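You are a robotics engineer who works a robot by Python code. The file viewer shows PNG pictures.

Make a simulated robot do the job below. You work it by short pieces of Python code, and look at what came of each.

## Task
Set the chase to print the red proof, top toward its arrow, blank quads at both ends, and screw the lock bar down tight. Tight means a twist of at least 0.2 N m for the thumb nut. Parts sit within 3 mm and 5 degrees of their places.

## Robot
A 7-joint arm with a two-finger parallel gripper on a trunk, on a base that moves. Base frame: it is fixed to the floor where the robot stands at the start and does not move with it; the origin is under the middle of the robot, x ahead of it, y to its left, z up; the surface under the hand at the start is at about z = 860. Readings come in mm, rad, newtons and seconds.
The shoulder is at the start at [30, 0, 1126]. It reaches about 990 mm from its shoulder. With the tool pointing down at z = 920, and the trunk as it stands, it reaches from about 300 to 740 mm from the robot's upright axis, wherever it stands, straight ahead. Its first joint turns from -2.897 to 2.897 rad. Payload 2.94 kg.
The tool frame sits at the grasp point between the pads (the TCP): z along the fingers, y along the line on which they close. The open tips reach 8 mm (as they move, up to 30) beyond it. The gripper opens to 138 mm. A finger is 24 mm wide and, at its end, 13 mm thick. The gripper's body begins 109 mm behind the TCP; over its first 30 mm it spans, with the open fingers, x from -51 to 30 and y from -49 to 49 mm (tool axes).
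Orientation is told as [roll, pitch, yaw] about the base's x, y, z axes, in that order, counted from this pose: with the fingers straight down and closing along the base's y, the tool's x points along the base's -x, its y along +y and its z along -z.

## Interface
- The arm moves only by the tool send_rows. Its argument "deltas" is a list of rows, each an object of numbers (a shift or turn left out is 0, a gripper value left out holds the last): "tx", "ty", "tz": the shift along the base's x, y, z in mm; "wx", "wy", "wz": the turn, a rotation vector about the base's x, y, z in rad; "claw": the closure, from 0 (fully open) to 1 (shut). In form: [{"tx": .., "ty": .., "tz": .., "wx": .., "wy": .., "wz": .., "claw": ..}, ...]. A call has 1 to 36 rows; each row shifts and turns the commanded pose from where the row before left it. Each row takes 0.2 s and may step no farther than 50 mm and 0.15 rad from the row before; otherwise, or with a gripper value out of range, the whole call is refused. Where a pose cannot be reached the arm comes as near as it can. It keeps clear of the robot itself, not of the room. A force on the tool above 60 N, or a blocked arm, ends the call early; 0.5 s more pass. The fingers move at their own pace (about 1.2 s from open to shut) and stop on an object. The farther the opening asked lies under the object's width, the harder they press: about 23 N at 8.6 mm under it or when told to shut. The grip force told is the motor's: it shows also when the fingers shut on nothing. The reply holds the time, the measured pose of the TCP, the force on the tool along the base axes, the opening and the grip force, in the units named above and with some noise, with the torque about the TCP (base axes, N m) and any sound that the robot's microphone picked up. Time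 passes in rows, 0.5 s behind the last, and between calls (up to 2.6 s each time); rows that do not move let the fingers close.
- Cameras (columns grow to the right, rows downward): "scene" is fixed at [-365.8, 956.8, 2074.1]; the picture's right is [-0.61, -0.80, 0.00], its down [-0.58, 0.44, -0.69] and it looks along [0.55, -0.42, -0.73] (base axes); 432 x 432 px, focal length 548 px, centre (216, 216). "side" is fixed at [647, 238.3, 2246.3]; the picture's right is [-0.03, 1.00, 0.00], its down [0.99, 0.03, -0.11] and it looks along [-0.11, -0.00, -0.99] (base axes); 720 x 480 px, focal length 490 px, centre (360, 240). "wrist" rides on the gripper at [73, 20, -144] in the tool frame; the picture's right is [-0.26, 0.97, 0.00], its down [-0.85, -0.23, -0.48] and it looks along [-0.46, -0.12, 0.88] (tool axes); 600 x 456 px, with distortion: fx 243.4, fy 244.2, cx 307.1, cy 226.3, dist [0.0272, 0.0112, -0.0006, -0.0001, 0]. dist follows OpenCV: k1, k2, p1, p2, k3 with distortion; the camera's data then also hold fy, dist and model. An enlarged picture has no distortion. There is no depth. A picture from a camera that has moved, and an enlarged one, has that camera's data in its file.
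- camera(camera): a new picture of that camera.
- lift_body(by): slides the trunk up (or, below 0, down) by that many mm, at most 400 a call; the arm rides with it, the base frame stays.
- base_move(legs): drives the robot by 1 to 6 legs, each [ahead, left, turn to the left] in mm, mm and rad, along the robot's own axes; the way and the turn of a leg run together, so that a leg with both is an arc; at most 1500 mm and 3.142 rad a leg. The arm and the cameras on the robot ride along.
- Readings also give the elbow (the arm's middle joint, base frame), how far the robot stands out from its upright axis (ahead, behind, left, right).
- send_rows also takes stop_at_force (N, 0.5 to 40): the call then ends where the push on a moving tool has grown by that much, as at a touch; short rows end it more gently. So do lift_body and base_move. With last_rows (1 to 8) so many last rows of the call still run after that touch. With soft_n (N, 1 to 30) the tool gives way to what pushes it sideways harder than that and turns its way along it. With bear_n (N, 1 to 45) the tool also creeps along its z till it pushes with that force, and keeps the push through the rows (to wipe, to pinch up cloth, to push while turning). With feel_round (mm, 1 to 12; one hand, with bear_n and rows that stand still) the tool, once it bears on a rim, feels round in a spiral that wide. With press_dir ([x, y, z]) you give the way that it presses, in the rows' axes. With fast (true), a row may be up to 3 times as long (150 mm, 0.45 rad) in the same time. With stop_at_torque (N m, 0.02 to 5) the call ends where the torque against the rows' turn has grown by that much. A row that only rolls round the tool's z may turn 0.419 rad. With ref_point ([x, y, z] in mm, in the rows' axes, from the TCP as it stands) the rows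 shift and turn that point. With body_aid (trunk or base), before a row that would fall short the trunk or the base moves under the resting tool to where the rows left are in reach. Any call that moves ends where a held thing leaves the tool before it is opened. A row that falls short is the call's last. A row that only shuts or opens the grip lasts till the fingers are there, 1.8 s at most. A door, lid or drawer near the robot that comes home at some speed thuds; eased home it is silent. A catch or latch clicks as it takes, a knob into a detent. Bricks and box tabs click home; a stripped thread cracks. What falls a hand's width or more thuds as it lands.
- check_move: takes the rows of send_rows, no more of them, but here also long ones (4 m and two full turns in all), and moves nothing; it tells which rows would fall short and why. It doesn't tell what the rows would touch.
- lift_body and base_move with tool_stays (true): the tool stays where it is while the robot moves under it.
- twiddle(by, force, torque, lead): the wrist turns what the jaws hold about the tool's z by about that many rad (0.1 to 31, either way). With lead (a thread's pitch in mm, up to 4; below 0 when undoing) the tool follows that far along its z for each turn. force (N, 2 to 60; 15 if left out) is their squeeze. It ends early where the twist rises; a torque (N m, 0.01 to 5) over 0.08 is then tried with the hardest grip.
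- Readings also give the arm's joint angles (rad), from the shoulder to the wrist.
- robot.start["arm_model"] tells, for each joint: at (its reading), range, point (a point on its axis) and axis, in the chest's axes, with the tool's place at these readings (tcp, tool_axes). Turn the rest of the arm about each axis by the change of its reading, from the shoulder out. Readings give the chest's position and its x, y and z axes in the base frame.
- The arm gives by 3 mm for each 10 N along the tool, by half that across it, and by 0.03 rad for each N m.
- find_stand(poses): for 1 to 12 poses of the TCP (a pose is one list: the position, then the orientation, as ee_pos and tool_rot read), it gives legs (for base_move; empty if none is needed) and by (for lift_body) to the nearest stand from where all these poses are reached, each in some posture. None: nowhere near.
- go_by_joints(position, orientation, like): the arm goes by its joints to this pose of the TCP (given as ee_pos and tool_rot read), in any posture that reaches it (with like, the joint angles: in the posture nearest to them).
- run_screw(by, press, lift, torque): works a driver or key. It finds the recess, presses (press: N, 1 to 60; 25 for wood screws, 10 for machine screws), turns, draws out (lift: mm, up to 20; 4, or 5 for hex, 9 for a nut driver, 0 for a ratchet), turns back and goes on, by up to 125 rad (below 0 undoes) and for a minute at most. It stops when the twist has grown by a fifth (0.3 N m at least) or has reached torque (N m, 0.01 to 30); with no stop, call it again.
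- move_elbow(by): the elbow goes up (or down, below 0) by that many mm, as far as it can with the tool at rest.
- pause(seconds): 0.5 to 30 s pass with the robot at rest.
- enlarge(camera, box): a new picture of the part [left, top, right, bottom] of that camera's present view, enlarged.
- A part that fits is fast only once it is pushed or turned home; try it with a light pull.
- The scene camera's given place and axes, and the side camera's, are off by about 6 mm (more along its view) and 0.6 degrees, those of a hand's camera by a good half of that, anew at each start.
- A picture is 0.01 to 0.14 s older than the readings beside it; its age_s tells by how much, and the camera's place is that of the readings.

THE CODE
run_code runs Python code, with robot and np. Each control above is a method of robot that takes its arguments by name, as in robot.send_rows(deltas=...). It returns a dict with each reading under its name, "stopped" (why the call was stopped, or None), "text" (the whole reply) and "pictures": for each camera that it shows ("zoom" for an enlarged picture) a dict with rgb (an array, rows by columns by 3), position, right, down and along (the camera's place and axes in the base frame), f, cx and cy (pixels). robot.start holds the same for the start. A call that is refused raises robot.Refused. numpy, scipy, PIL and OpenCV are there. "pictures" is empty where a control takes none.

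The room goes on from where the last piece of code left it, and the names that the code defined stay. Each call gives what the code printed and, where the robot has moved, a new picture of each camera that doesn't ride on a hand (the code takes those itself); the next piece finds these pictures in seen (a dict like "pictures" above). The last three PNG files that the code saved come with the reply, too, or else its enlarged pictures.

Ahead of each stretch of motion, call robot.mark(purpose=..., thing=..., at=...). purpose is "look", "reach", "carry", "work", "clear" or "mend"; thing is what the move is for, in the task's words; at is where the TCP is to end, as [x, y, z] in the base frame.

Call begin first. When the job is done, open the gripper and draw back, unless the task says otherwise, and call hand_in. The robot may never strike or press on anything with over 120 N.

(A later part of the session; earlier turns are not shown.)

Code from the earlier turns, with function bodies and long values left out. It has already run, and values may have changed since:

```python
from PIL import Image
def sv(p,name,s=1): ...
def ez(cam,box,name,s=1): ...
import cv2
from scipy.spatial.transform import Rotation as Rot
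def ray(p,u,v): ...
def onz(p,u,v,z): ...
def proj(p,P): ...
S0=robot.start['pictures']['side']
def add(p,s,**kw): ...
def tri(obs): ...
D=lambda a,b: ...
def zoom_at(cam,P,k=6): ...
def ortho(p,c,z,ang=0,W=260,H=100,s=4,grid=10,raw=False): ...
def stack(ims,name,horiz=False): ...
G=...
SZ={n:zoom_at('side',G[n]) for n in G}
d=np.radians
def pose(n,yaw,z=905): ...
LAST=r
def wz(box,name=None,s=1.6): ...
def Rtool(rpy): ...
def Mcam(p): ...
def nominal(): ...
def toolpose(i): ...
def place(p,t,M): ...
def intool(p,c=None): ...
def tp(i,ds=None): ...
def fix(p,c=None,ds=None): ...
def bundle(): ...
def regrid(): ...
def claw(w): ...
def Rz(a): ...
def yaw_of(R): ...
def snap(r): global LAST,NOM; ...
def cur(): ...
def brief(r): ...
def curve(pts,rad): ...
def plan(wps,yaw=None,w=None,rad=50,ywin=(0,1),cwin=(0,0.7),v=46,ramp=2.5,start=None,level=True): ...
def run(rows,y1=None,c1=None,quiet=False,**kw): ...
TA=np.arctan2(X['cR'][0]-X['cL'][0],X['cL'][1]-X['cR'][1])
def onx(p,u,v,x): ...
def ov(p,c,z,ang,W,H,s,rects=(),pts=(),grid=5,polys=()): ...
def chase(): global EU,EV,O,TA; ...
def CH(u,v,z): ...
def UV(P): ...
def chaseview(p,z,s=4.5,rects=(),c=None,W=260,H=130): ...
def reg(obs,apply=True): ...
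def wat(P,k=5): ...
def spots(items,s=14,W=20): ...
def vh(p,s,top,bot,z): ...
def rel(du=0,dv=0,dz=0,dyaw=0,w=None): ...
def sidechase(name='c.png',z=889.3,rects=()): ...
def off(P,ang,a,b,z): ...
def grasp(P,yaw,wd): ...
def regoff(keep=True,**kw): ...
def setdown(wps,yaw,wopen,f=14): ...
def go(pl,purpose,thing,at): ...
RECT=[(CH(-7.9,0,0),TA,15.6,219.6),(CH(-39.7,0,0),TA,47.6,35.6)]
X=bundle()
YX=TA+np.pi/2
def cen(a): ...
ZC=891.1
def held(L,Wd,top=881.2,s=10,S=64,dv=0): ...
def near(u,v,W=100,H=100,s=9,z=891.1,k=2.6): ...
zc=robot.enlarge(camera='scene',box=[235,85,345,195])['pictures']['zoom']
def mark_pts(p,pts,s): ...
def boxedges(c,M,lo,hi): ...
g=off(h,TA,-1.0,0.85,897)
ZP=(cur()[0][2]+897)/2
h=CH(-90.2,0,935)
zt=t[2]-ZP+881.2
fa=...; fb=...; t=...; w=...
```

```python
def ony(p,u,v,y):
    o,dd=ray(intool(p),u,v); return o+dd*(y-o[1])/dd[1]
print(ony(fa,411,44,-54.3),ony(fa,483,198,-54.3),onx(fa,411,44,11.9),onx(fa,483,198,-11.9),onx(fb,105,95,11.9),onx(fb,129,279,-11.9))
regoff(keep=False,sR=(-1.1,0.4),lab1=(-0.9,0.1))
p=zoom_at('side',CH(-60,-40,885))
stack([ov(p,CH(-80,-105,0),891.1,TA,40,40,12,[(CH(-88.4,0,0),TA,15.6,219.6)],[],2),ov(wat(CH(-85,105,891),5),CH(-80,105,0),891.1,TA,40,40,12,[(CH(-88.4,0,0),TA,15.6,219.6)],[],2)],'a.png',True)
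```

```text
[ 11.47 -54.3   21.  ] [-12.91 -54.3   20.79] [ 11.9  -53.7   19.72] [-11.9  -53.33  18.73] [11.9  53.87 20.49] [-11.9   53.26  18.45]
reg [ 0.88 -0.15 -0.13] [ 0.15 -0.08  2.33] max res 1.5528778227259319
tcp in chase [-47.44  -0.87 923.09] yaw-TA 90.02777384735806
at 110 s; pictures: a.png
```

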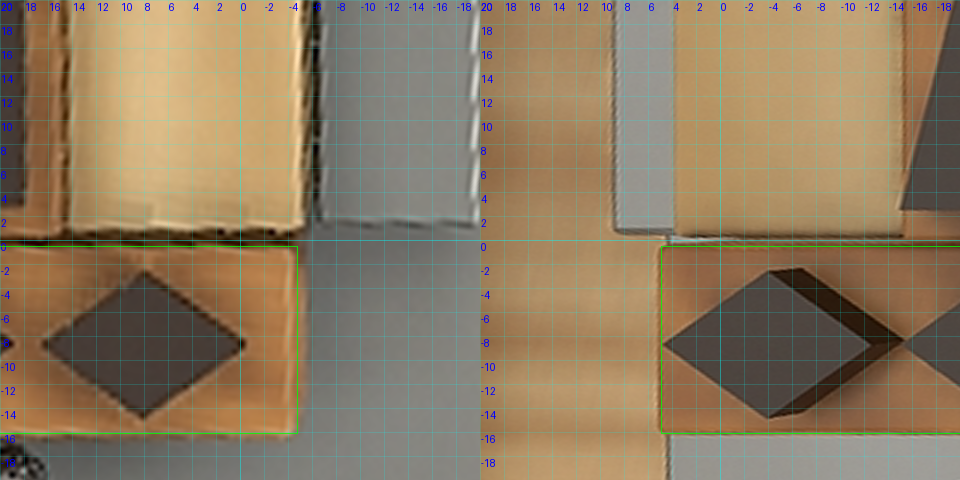

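```python
robot.mark(purpose='work',thing='type in the chase',at=list(CH(-25.6,0,903.5)))
rows,y1,c1=plan([CH(-47,0,903.5),CH(-25.6,0,903.5)],YX,rad=4,v=4,ramp=2)
w=run(rows+[{},{}],y1,stop_at_force=6); print(UV(cur()[0]))
RECT[1:]=[(CH(-39.7,v,0),TA,47.6,35.6) for v in(0,36,-36,-72,72)]+[(CH(-39.7,v,0),TA,47.6,19.6) for v in(100,-100)]+[(CH(-71.5,0,0),TA,15.6,219.6)]
wj=wz([120,0,480,340],'b.png',1.6); chaseview(wj,891.1,rects=RECT).save('a.png')
```

```text
14 rows t 112.9 tcp [494.96 379.87 902.54] rpy(deg) [-0.06 -0.07 97.89] F [-0.8, -0.3, 0.2] M [-0.01, -0.03, -0.01] w 107.9 gf 0.1 stop None
   mean force: [-0.8, -0.16, 0.14]
   joint angles: [-0.051, 0.456, 0.452, 2.121, -0.332, 0.632, -0.977]
   elbow: [310.9, 230.2, 1437.7]
   joints allow a turn about the tool's z of: [5.236, -2.618]
[-26.42  -1.   902.54]
at 113 s; pictures: scene, side, b.png, a.png
```

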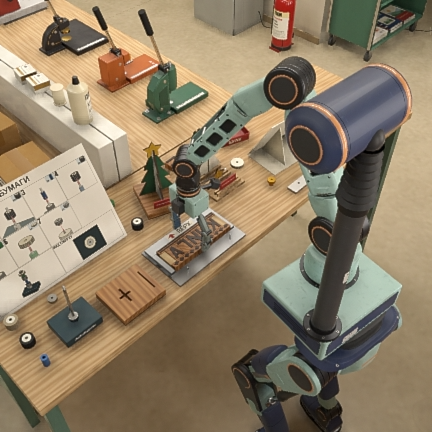

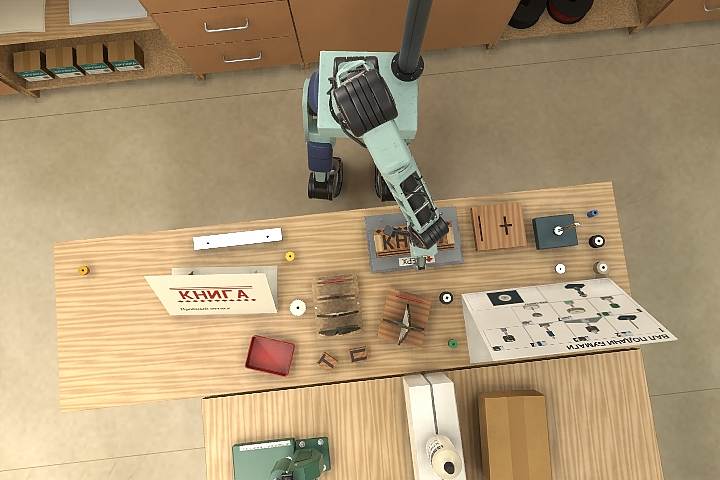

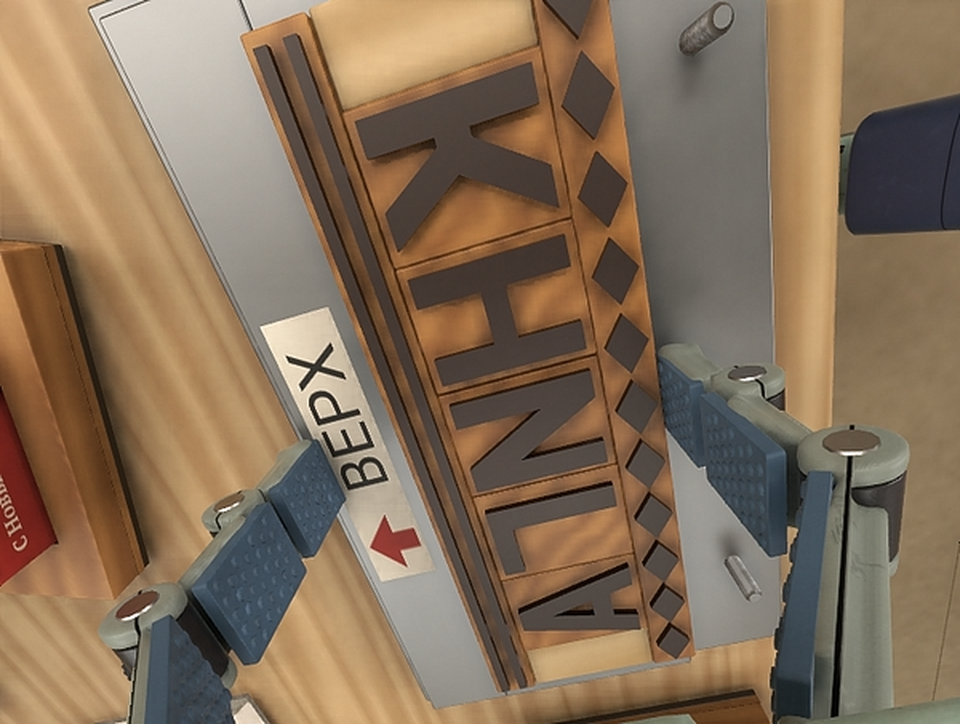

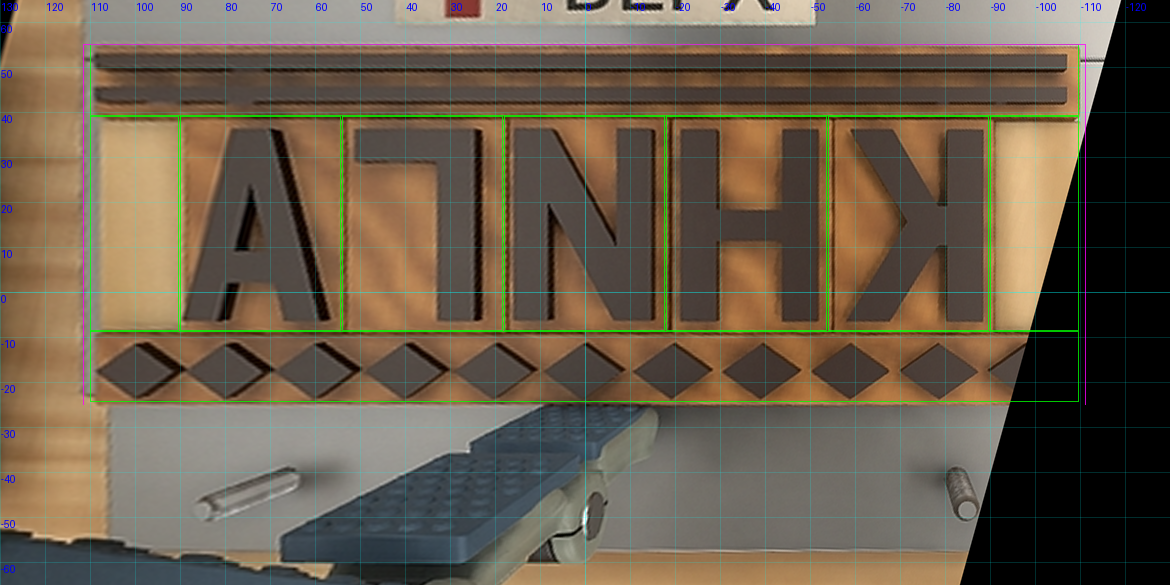

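```python
pb=fix(zc); print('bar thickness',vh(pb,720/432,(397,702),(397,717),870.2),vh(pb,720/432,(343,666),(343,682),870.2))
cb=onz(fix(S0),237.8,238.8,870.2); print(cb)
t,R=cur(); h=cb.copy(); h[2]=925
w=go(plan([t-4*EU+[0,0,3],t-4*EU+[0,0,66],h+[0,0,42],h],YX,50,rad=[2,32,30],cwin=(0.12,0.6),v=44),'reach','lock bar',[h[0],h[1],891.5])
wj=wz([150,0,450,340]); ov(wj,h,870.2,TA,280,70,4.5,[(h,TA,35,249)],[h],10).save('a.png'); sidechase(z=ZC,rects=RECT)
stack([ov(wat(off(h,TA,0,v,870.2),4),off(h,TA,0,v,0),870.2,TA,44,44,12,[(h,TA,35,249)],[],2) for v in(85,0,-85)],'b.png',True)
```

```text
bar thickness 9.937429390747184 10.646544206804492
[ 490.18 -119.96  870.2 ]
16 rows t 116.6 tcp [ 489.21 -118.64  925.65] rpy(deg) [ 0.08  0.36 97.6 ] F [0.4, 0.7, 0.0] M [0.01, -0.01, 0.0] w 49.7 gf 0.1 stop None
   joint angles: [0.887, 0.545, 0.197, 1.813, -0.15, 0.794, -2.316]
   elbow: [270.8, 46.2, 1419.7]
   joints allow a turn about the tool's z of: [6.283, -1.396]
at 117 s; pictures: scene, side, a.png, c.png, b.png
```

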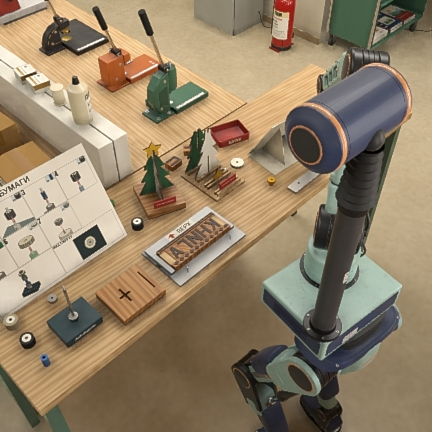

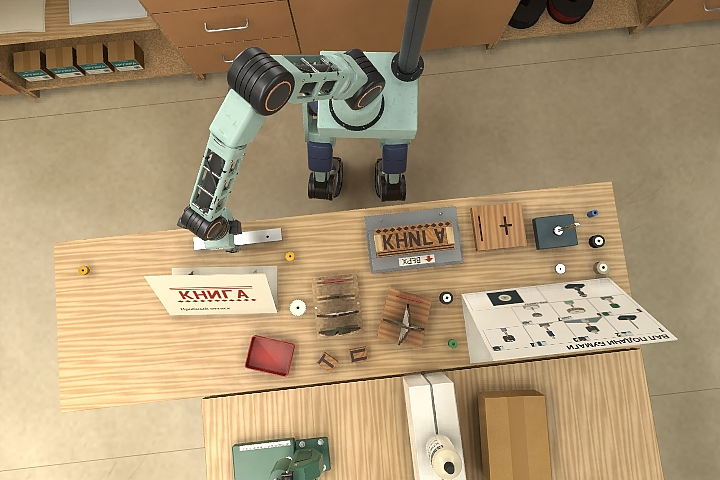

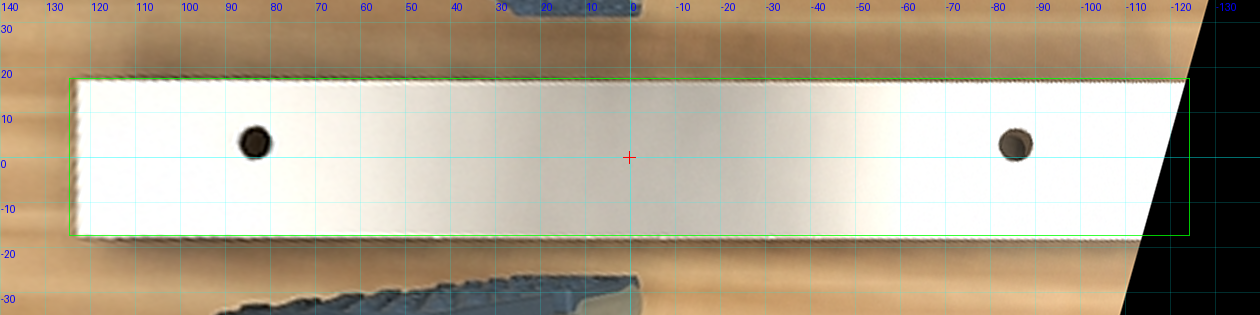

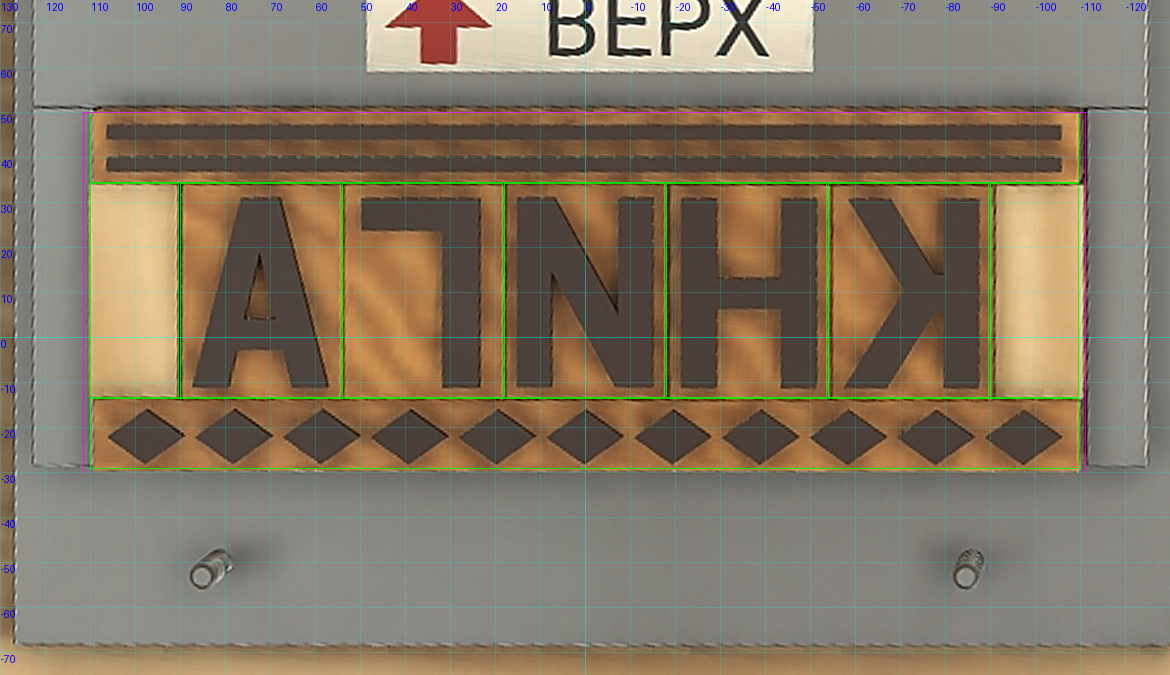

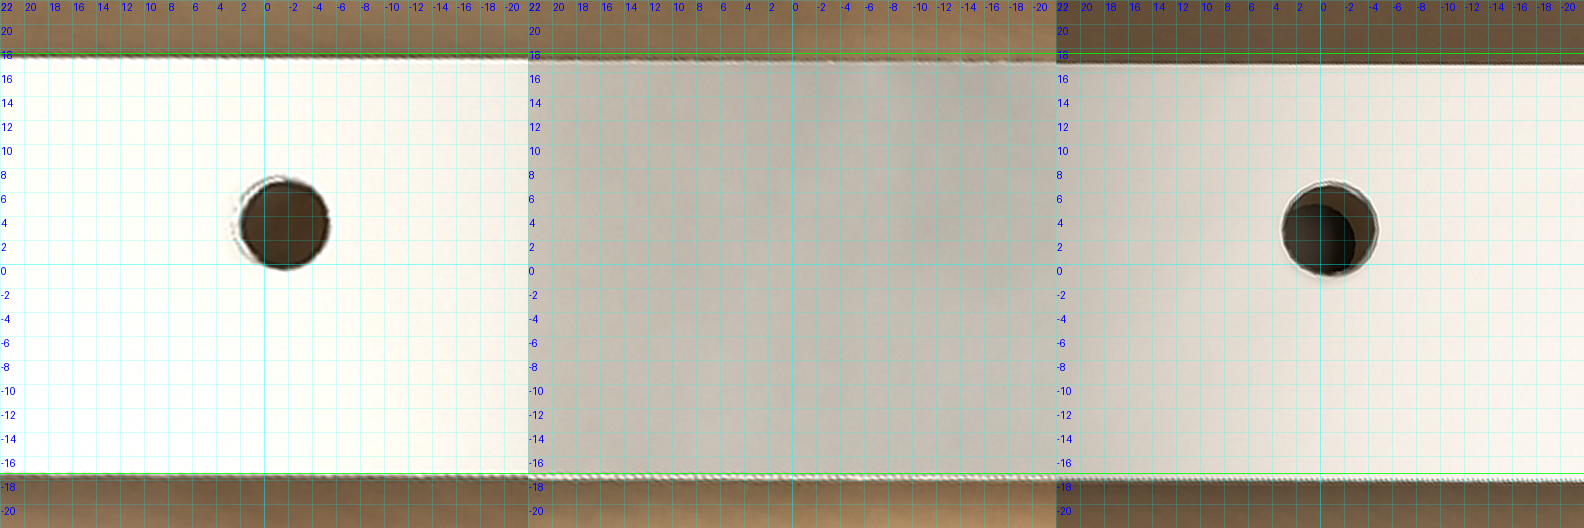

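```python
g=off(h,TA,-0.5,-0.85,893.8)
w=run(*plan([g],YX-d(0.15),v=25,ramp=1.5))
def holes(zguess,du,show=None):
    """bar hole centres in the tool frame, plane depth from the 170 mm spacing"""
    t,R=cur(); out=[];ims=[]
    for sx in(85,-85):
        P=t+R@[sx,du,zguess]; p=wat(P,6); s=14; W=20
        im=ortho(p,P,P[2],TA,W,W,s,raw=True); gr=cv2.cvtColor(im,cv2.COLOR_RGB2GRAY)
        bg=np.median(gr); th=(gr<0.62*bg).astype(np.uint8); n,lab,st,ce=cv2.connectedComponentsWithStats(th)
        k=1+np.argmax(st[1:,4]); cn=max(cv2.findContours((lab==k).astype(np.uint8),cv2.RETR_EXTERNAL,cv2.CHAIN_APPROX_NONE)[0],key=len)
        (x,y),(a,b),_=cv2.fitEllipse(cv2.convexHull(cn))
        Q=P+(W/2-(y+.5)/s)*EU+(W/2-(x+.5)/s)*EV; out.append(R.T@(Q-t)); print('hole dia',a/s,b/s)
        im=im.copy(); cv2.circle(im,(int(x),int(y)),int(3.75*s),(0,255,0),1); ims.append(Image.fromarray(im))
    o=intool(p)['position']; k=170/np.linalg.norm(out[0]-out[1]); out=[o+(q-o)*k for q in out]
    if show: stack(ims,show,True)
    return out
HB=holes(24.2,-3.6,'a.png'); print(HB)
wi=wz([240,160,360,290],'b.png',1.6)
```

```text
3 rows t 117.5 tcp [ 491.02 -120.7   893.43] rpy(deg) [ 0.11 -0.3  97.6 ] F [0.0, 0.1, -1.3] M [-0.03, 0.0, 0.0] w 49.7 gf 0.1 stop None
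   joint angles: [0.887, 0.613, 0.192, 1.812, -0.159, 0.738, -2.314]
   elbow: [282.6, 32.0, 1401.3]
   joints allow a turn about the tool's z of: [6.283, -1.396]
hole dia 7.773109980991909 8.118524823869977
hole dia 7.496195111955915 7.889308384486607
[array([86.21, -3.41, 24.27]), array([-83.79,  -3.1 ,  24.27])]
at 118 s; pictures: scene, side, a.png, b.png
```

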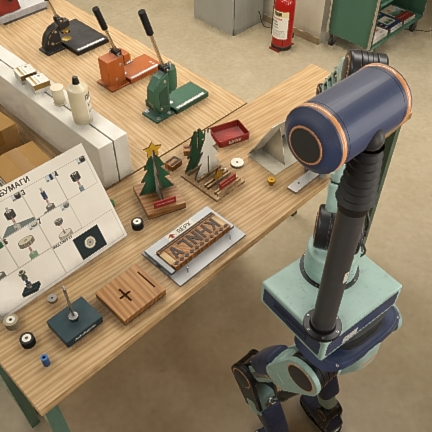

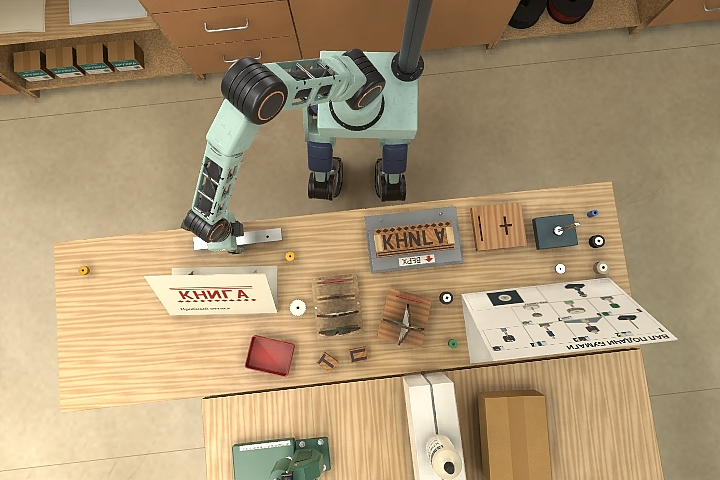

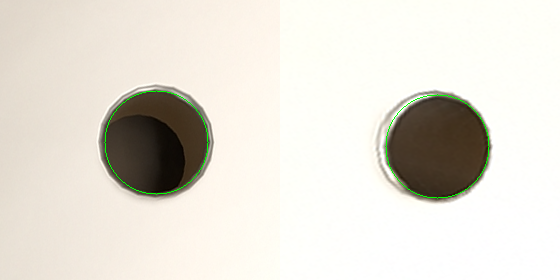

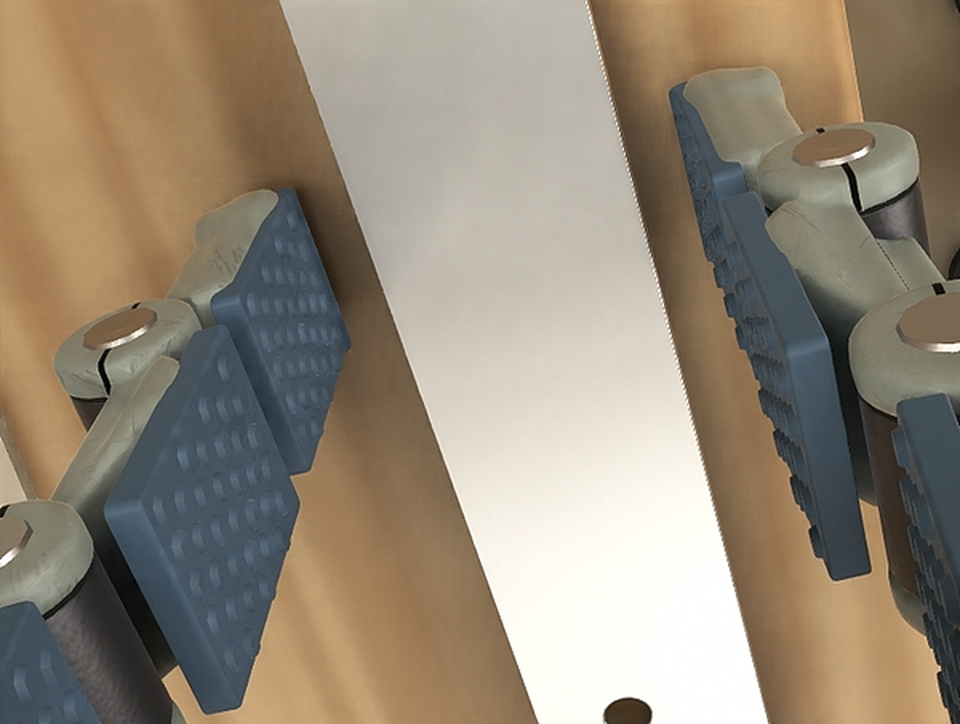

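```python
run([{'claw':claw(22)}])
robot.mark(purpose='carry',thing='lock bar',at=list(CH(-99.7,0,923)))
w=run([rel(dz=2),rel(dz=5),rel(dz=5),{},{}])
HB=holes(24.2,-3.6,'a.png'); print(HB)
```

```text
1 rows t 118.3 tcp [ 490.81 -120.66  893.47] rpy(deg) [ 0.1 -0.3 97.6] F [-0.9, 0.6, -1.0] M [-0.01, 0.02, -0.04] w 35.1 gf 22.5 stop None
   mean force: [-0.22, 0.18, 0.02]
   joint angles: [0.887, 0.613, 0.192, 1.812, -0.159, 0.737, -2.314]
   elbow: [282.6, 32.0, 1401.3]
   joints allow a turn about the tool's z of: [6.283, -1.396]
5 rows t 119.5 tcp [ 490.93 -119.86  905.68] rpy(deg) [ 0.09 -0.39 97.62] F [-1.1, -0.3, -3.3] M [0.02, -0.01, 0.02] w 35.1 gf 22.9 stop None
   mean force: [0.0, -0.01, -2.57]
   joint angles: [0.89, 0.592, 0.197, 1.805, -0.154, 0.766, -2.32]
   elbow: [275.4, 34.2, 1404.3]
   joints allow a turn about the tool's z of: [6.283, -1.396]
hole dia 7.827063424246652 8.11288070678711
hole dia 7.560507638113839 7.969442095075335
[array([86.21, -3.83, 24.23]), array([-83.79,  -3.64,  24.23])]
at 120 s; pictures: scene, side, a.png
```

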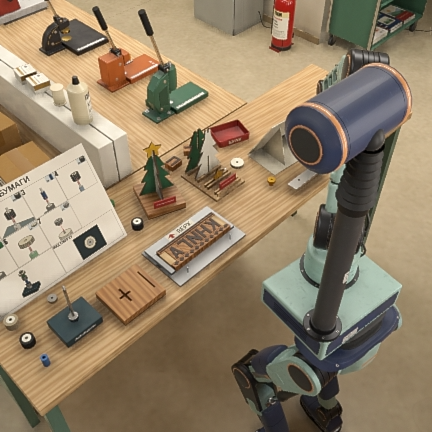

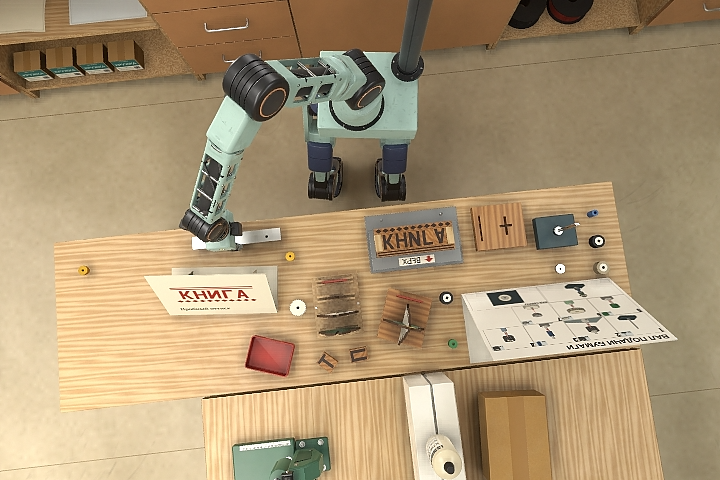

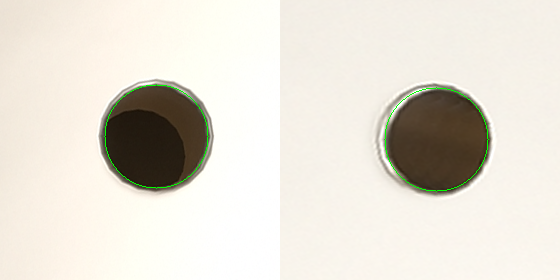

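```python
t,R=cur(); h=CH(-99.6,-0.9,932.5); YB=TA-np.pi/2
w=go(plan([t+[0,0,56],h+[0,0,30],h],YB,rad=[26,24],ywin=(0.1,0.92),v=40,ramp=3),'carry','lock bar',CH(-99.6,-0.9,923))
print(UV(cur()[0])); sv(w,'b.png',1.5)
HB2=holes(24.2,-3.6,'c.png'); print(HB2)
stack(spots([CH(0,124.8,879.9),'arrow','rLo','rLi','rRo',CH(0,-124.4,879.9)]),'a.png',True)
```

```text
28 rows t 125.6 tcp [421.79 368.81 931.5 ] rpy(deg) [ -0.27   0.37 -81.86] F [-0.7, 0.1, -2.8] M [0.0, 0.0, -0.01] w 35.1 gf 22.2 stop None
   joint angles: [-0.283, 0.215, 0.227, 2.328, -0.07, 0.606, 1.99]
   elbow: [233.1, 246.6, 1472.8]
   joints allow a turn about the tool's z of: [1.047, -5.934]
[-100.41   -1.93  931.5 ]
hole dia 7.4225921630859375 7.561094011579241
hole dia 7.5054779052734375 7.915890829903739
[array([86.07, -3.86, 24.3 ]), array([-83.93,  -3.57,  24.29])]
at 126 s; pictures: scene, side, b.png, c.png, a.png
```

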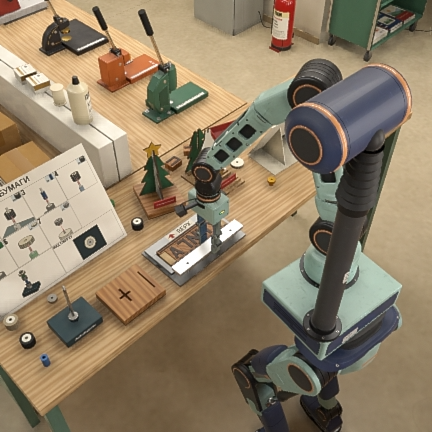

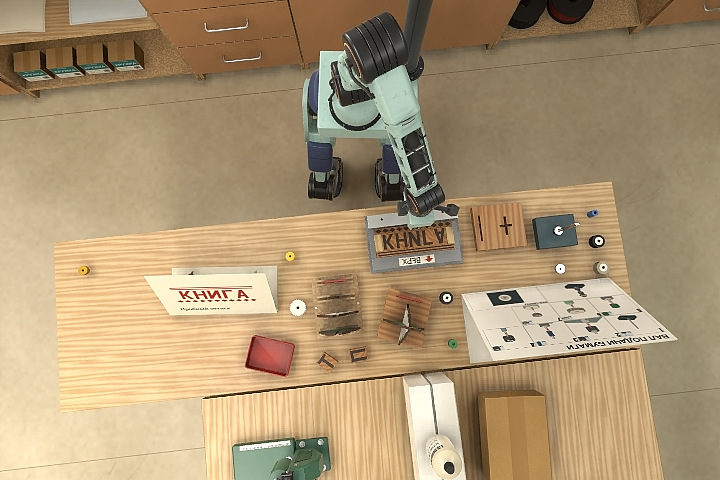

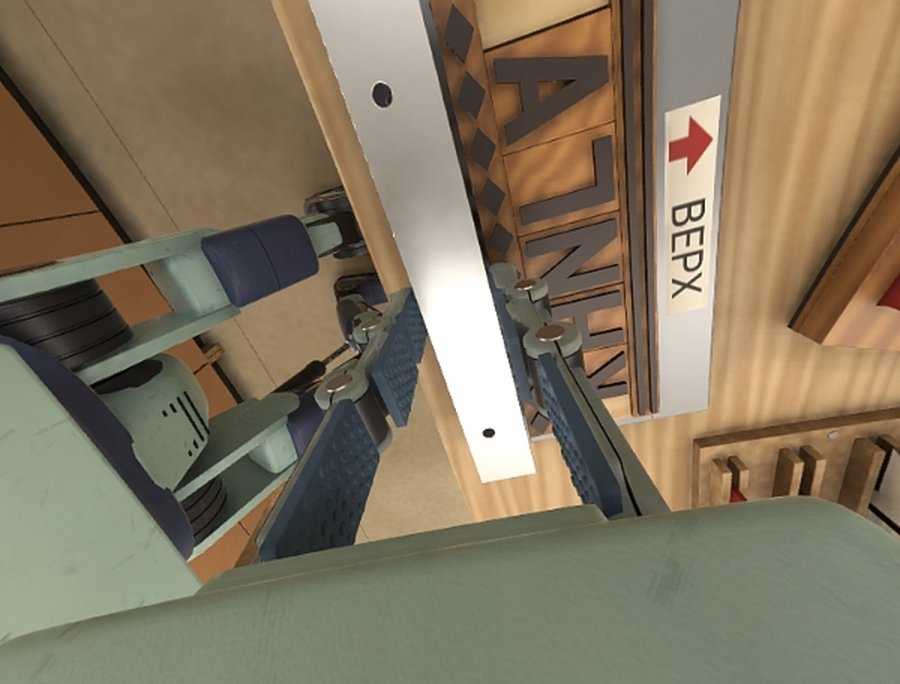

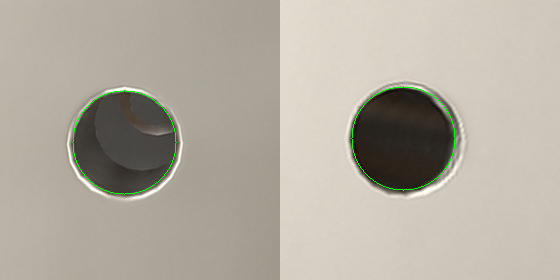

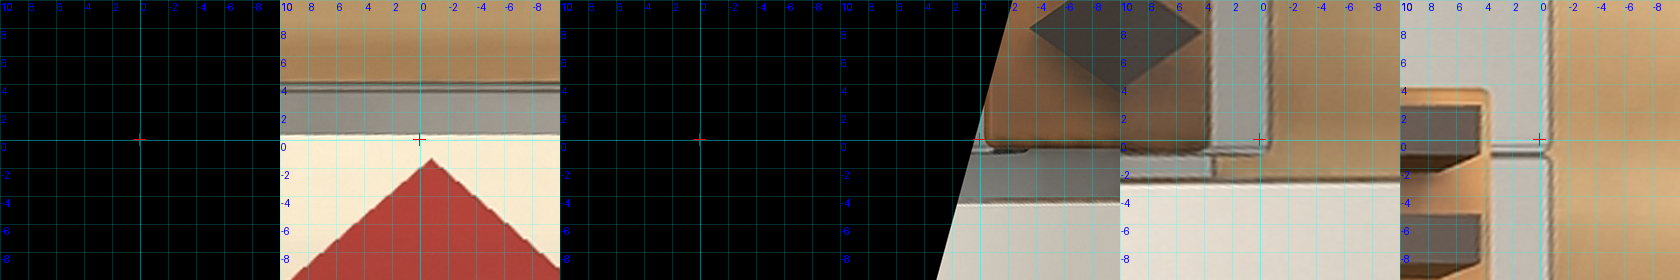

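```python
t,R=cur(); HW=[t+R@q for q in HB2]; print([UV(q) for q in HW],UV(X['sL']),UV(X['sR']))
def circ(P,r): return [np.array(P[:2])+r*np.array([np.cos(a),np.sin(a)]) for a in np.linspace(0,2*np.pi,40)]
ps=zoom_at('side',HW[1]); pc=zoom_at('scene',(HW[0]+HW[1])/2,5)
ims=[ov(wat(X['sL'],6),X['sL'],X['sL'][2],TA,16,16,22,[],[X['sL']],1,[circ(X['sL'],2)])]+spots(['lab1','lab2'],22,16)
stack(ims,'a.png',True)
stack([ov(p,X[n],q[2],TA,16,16,20,[],[X[n]],1,[circ(X[n],3.75)]) for p,n,q in((ps,'sR',HW[1]),(SZ['chase'],'sR',X['sR']),(pc,'sL',HW[0]),(pc,'sR',HW[1]))],'b.png',True)
```

```text
[array([-104.79,   84.27,  907.77]), array([-103.71,  -85.72,  906.68])] [-103.34   85.26  890.86] [-103.29  -84.67  890.86]
at 126 s; pictures: a.png, b.png
```

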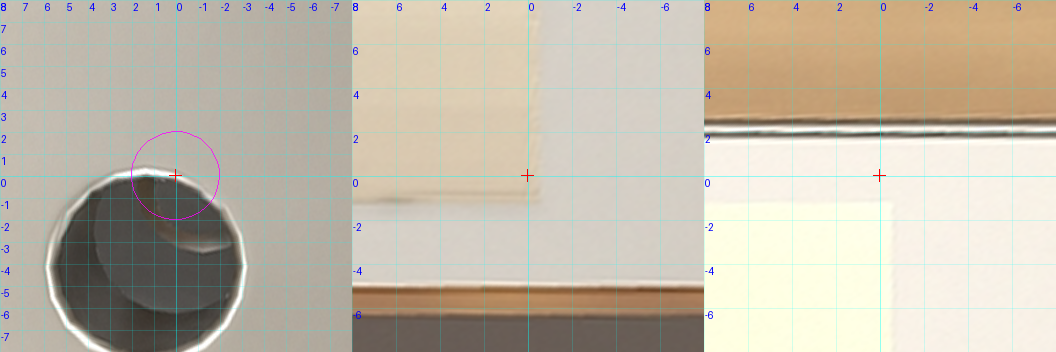

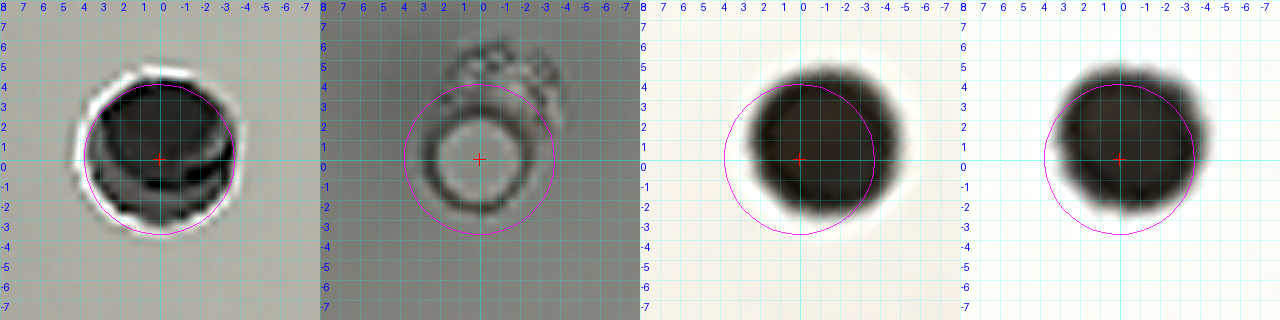

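```python
regoff(keep=False,sL=(-1.2,-1.15),lab1=(-1.2,-0.5),lab2=(-1.2,-0.55),arrow=(-1.3,-0.8),rRo=(-0.8,-0.8))
def goto(P,Rt,n=2,**kw):
    t,R=cur(); dp=(np.array(P)-t)/n; dw=Rot.from_matrix(Rt@R.T).as_rotvec()/n
    print('delta',dp*n,np.degrees(dw*n))
    return [dict(zip(('tx','ty','tz','wx','wy','wz'),map(float,np.r_[dp,dw]))) for _ in range(n)]
HT_=[np.array([86.05,-3.85,23.4]),np.array([-83.95,-3.6,24.35])]
t,R=cur(); print([UV(t+R@q) for q in HT_])
SM=(X['sL']+X['sR'])/2; sd=X['sL']-X['sR']; sa=np.arctan2(-sd[0],sd[1])
Rt=Rtool([d(0.1),d(-0.33),sa-np.pi/2-d(0.1)]); e=Rt@(HT_[0]-HT_[1]); print('resid yaw',np.degrees(np.arctan2(-e[0],e[1])-sa),e)
P=SM-Rt@((HT_[0]+HT_[1])/2+[0,0,10])+[0,0,3.2]
w=run(goto(P,Rt))
t,R=cur(); HW=[t+R@q for q in HT_]; print(UV(t),[UV(q) for q in HW])
def barview():
    t,R=cur(); HW=[t+R@q for q in HT_]
    ps=zoom_at('side',HW[1]); pc=zoom_at('scene',(HW[0]+HW[1])/2,5)
    stack([ov(wat(X['sL'],6),X['sL'],X['sL'][2],TA,16,16,22,[],[X['sL']],1,[circ(X['sL'],2)])]+spots(['arrow','lab2','rRo'],22,16),'a.png',True)
    stack([ov(p,X[n],q[2],TA,16,16,20,[],[X[n]],1,[circ(X[n],3.75)]) for p,n,q in((ps,'sR',HW[1]),(pc,'sL',HW[0]),(pc,'sR',HW[1]))],'b.png',True)
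barview()
```

```text
reg [0.85 1.21 0.3 ] [-0.02 -0.88 -1.95] max res 2.0229660047616678
tcp in chase [-99.41  -0.85 931.8 ] yaw-TA -89.84277942369978
[array([-103.59,   85.34,  908.95]), array([-102.88,  -84.65,  906.94])]
resid yaw -0.015184189573173594 [-23.3  168.4   -0.03]
delta [-0.28  0.25 -3.85] [-0.64 -0.41 -0.24]
2 rows t 126.4 tcp [422.45 369.18 929.  ] rpy(deg) [  0.3   -0.22 -82.27] F [0.7, -0.4, -2.5] M [0.0, 0.0, 0.02] w 35.1 gf 23.4 stop None
   joint angles: [-0.302, 0.222, 0.218, 2.337, -0.096, 0.586, 2.028]
   elbow: [230.4, 248.0, 1471.5]
   joints allow a turn about the tool's z of: [1.047, -5.934]
[-99.71  -1.66 929.  ] [array([-103.21,   84.31,  905.24]), array([-103.39,  -85.69,  904.96])]
at 126 s; pictures: scene, side, a.png, b.png
```

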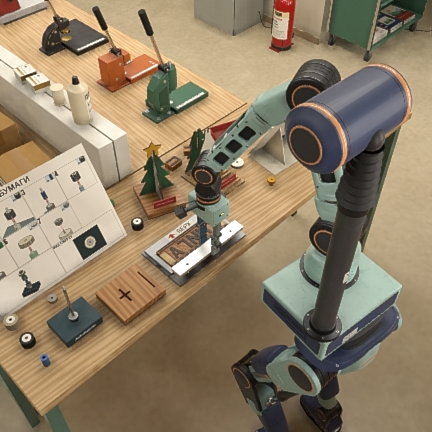

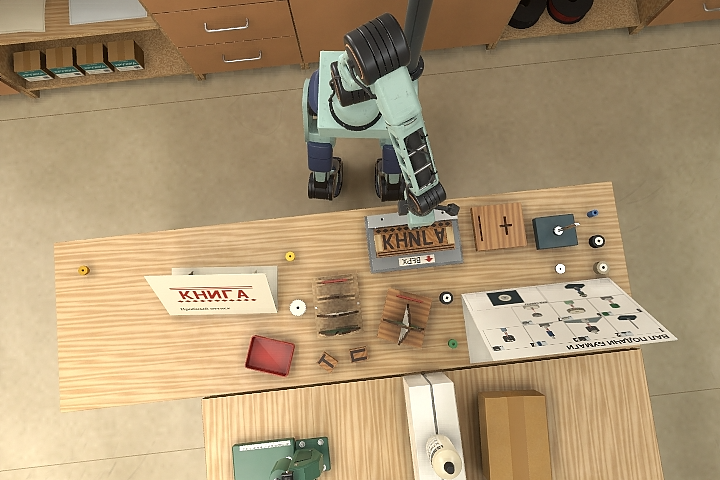

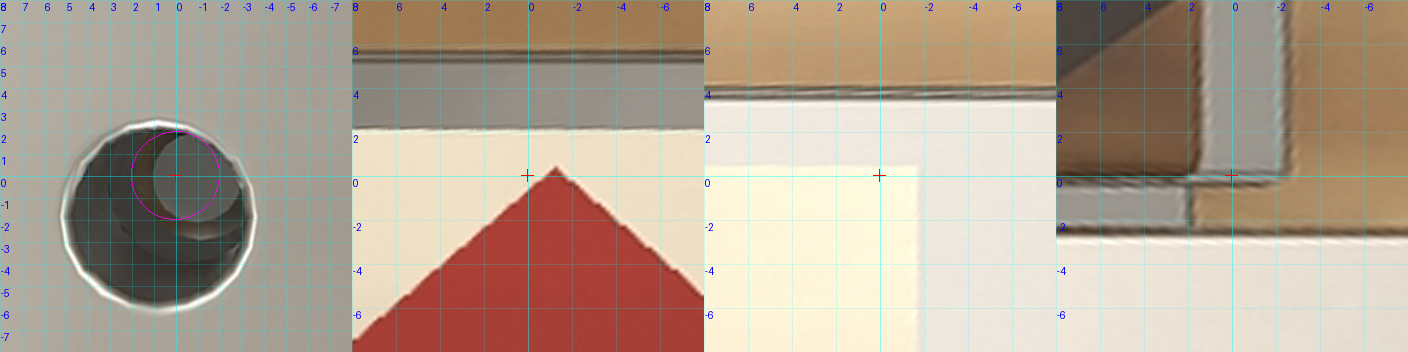

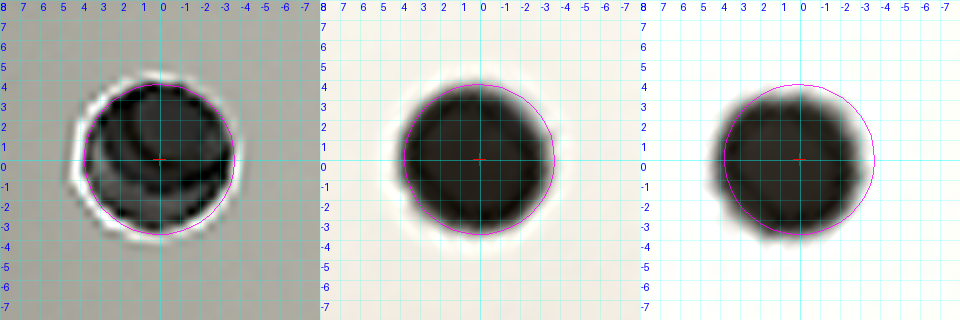

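```python
w=run([rel(-0.1,-0.1,-1.2)]+[rel(dz=-1.0)]*7+[{}],stop_at_force=3)
t,R=cur(); HW=[t+R@q for q in HT_]; print(UV(t),[UV(q) for q in HW]); barview()
sv(zoom_at('scene',CH(-90,20,890),6),'c.png',2.2)
```

```text
9 rows t 128.2 tcp [421.79 369.83 924.88] rpy(deg) [  0.25  -0.21 -82.33] F [0.1, -0.5, -2.7] M [-0.01, -0.01, -0.02] w 35.1 gf 22.7 stop stopped in row 6: the force on the tool changed by as much as was asked; the commanded pose now lies on the row's line, as far along as the tool got
   joint angles: [-0.305, 0.23, 0.216, 2.339, -0.098, 0.578, 2.033]
   elbow: [235.4, 250.8, 1470.5]
   joints allow a turn about the tool's z of: [1.047, -5.934]
   stopped in row 6: the force on the tool changed by as much as was asked; the commanded pose now lies on the row's line, as far along as the tool got
[-100.27   -0.92  924.88] [array([-103.7 ,   85.06,  901.15]), array([-104.07,  -84.95,  900.82])]
at 128 s; pictures: scene, side, a.png, b.png, c.png
```

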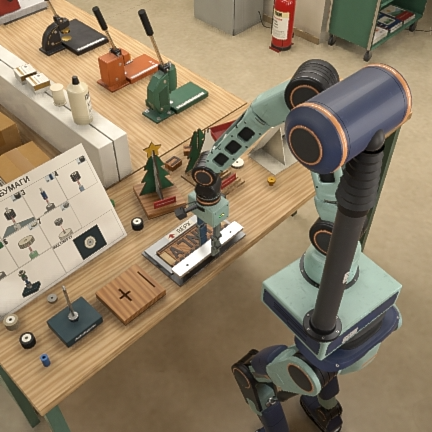

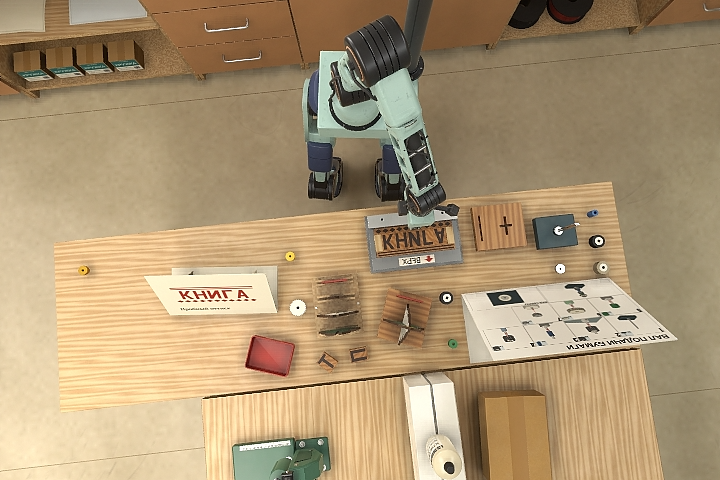

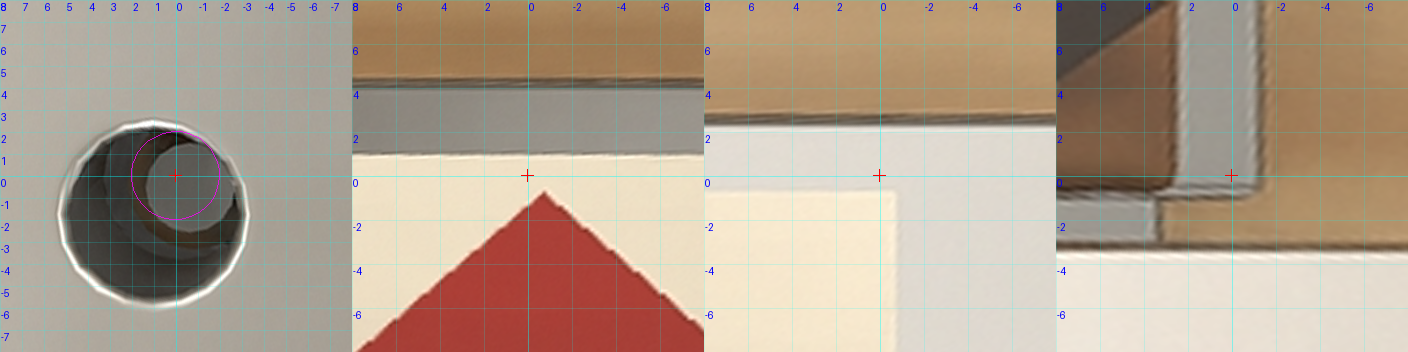

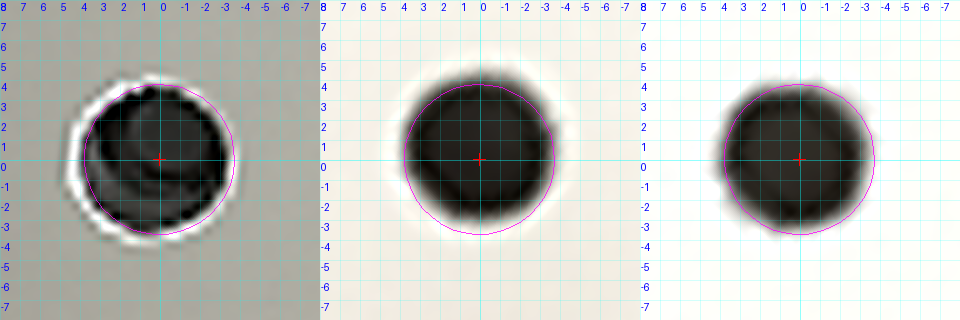

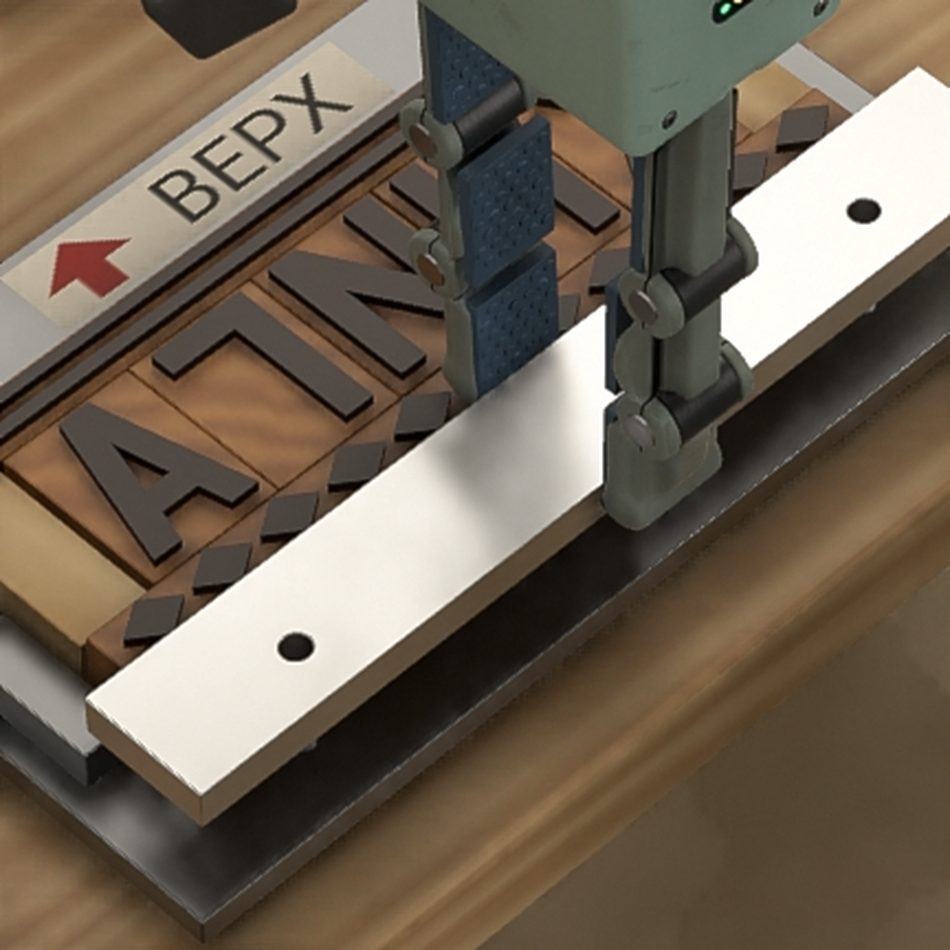

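```python
w=run([rel(-0.1,-0.4,-0.3),rel(dz=-0.7),rel(dz=-0.7),{},{},{}],stop_at_force=9)
t,R=cur(); HW=[t+R@q for q in HT_]; print(UV(t),[UV(q) for q in HW]); barview()
M=np.array(LAST['moment']); print('Mu,Mv',M@EU,M@EV)
print(holes(24.2,-3.6,'c.png'))
```

```text
6 rows t 129.6 tcp [421.08 369.2  924.73] rpy(deg) [  0.28  -0.31 -82.35] F [-0.4, -0.2, 3.5] M [0.09, -0.1, 0.0] w 35.1 gf 23.0 stop None
   mean force: [-0.2, -0.01, 2.58]
   joint angles: [-0.309, 0.23, 0.215, 2.339, -0.103, 0.576, 2.039]
   elbow: [235.4, 250.8, 1470.5]
   joints allow a turn about the tool's z of: [1.047, -5.934]
[-101.06   -1.44  924.73] [array([-104.46,   84.49,  900.85]), array([-104.87,  -85.51,  900.82])]
Mu,Mv 0.07544761869095407 -0.11138966214987996
hole dia 7.423911503383091 7.546082087925503
hole dia 7.472983769008091 8.035750252859932
[array([86.06, -3.85, 24.3 ]), array([-83.94,  -3.57,  24.3 ])]
at 130 s; pictures: scene, side, a.png, b.png, c.png
```

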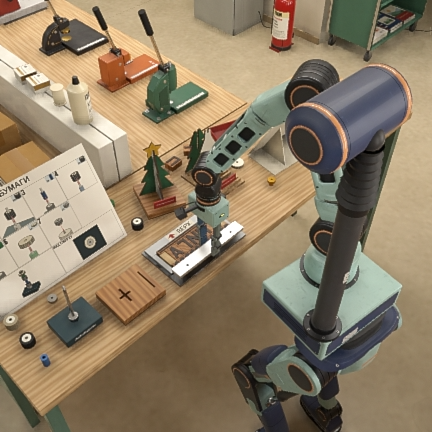

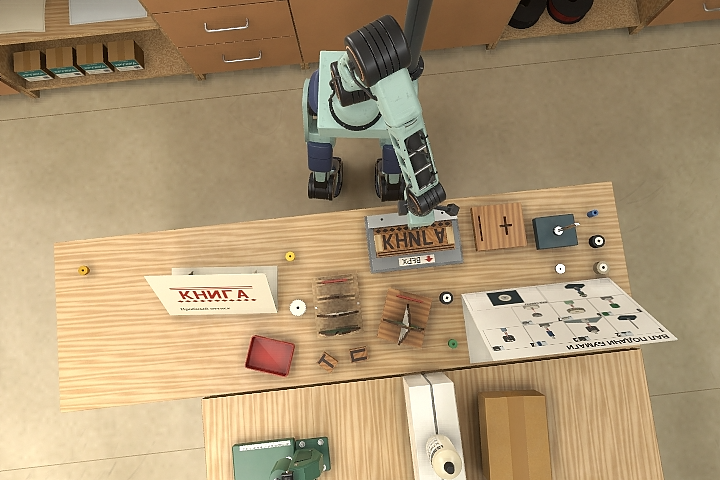

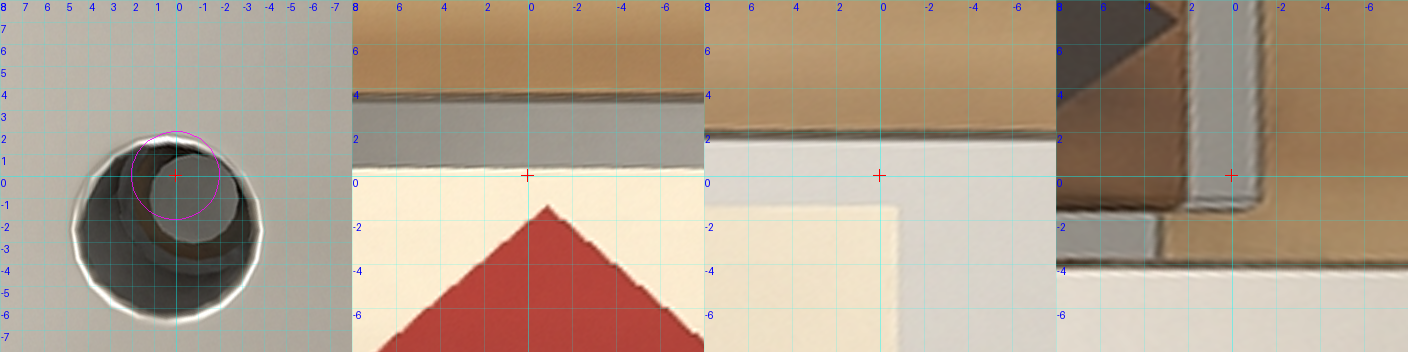

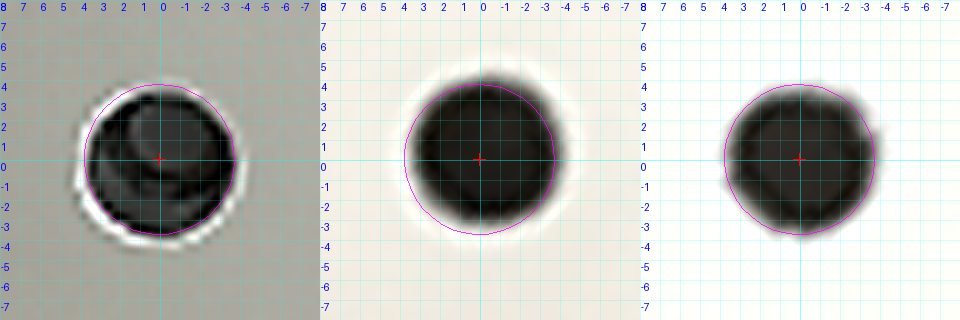

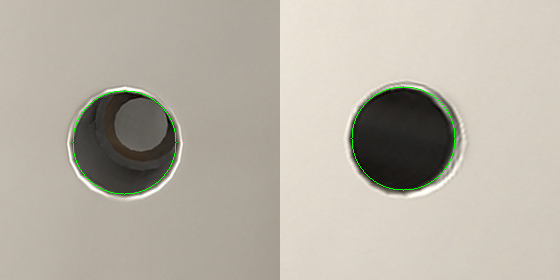

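```python
w=run([rel(dz=1.7),{},{}])
if LAST['mean force'][2]<-1.8:
    w=run([rel(w=44),{}])
sv(zoom_at('scene',CH(-90,0,880),4.5),'c.png',2.2)
stack(spots(['sL',X['sL']-[0,0,10.7],'sR',X['sR']-[0,0,10.7]],16,22),'a.png',True); sv(w,'b.png',1.5)
```

```text
3 rows t 130.2 tcp [420.93 369.12 925.  ] rpy(deg) [  0.04  -0.43 -82.27] F [-0.4, 0.0, -2.4] M [0.01, -0.01, -0.02] w 35.1 gf 23.4 stop None
   mean force: [0.58, 0.22, -1.69]
   joint angles: [-0.309, 0.232, 0.215, 2.335, -0.103, 0.585, 2.037]
   elbow: [235.4, 250.8, 1470.5]
   joints allow a turn about the tool's z of: [1.047, -5.934]
at 130 s; pictures: scene, side, c.png, a.png, b.png
```

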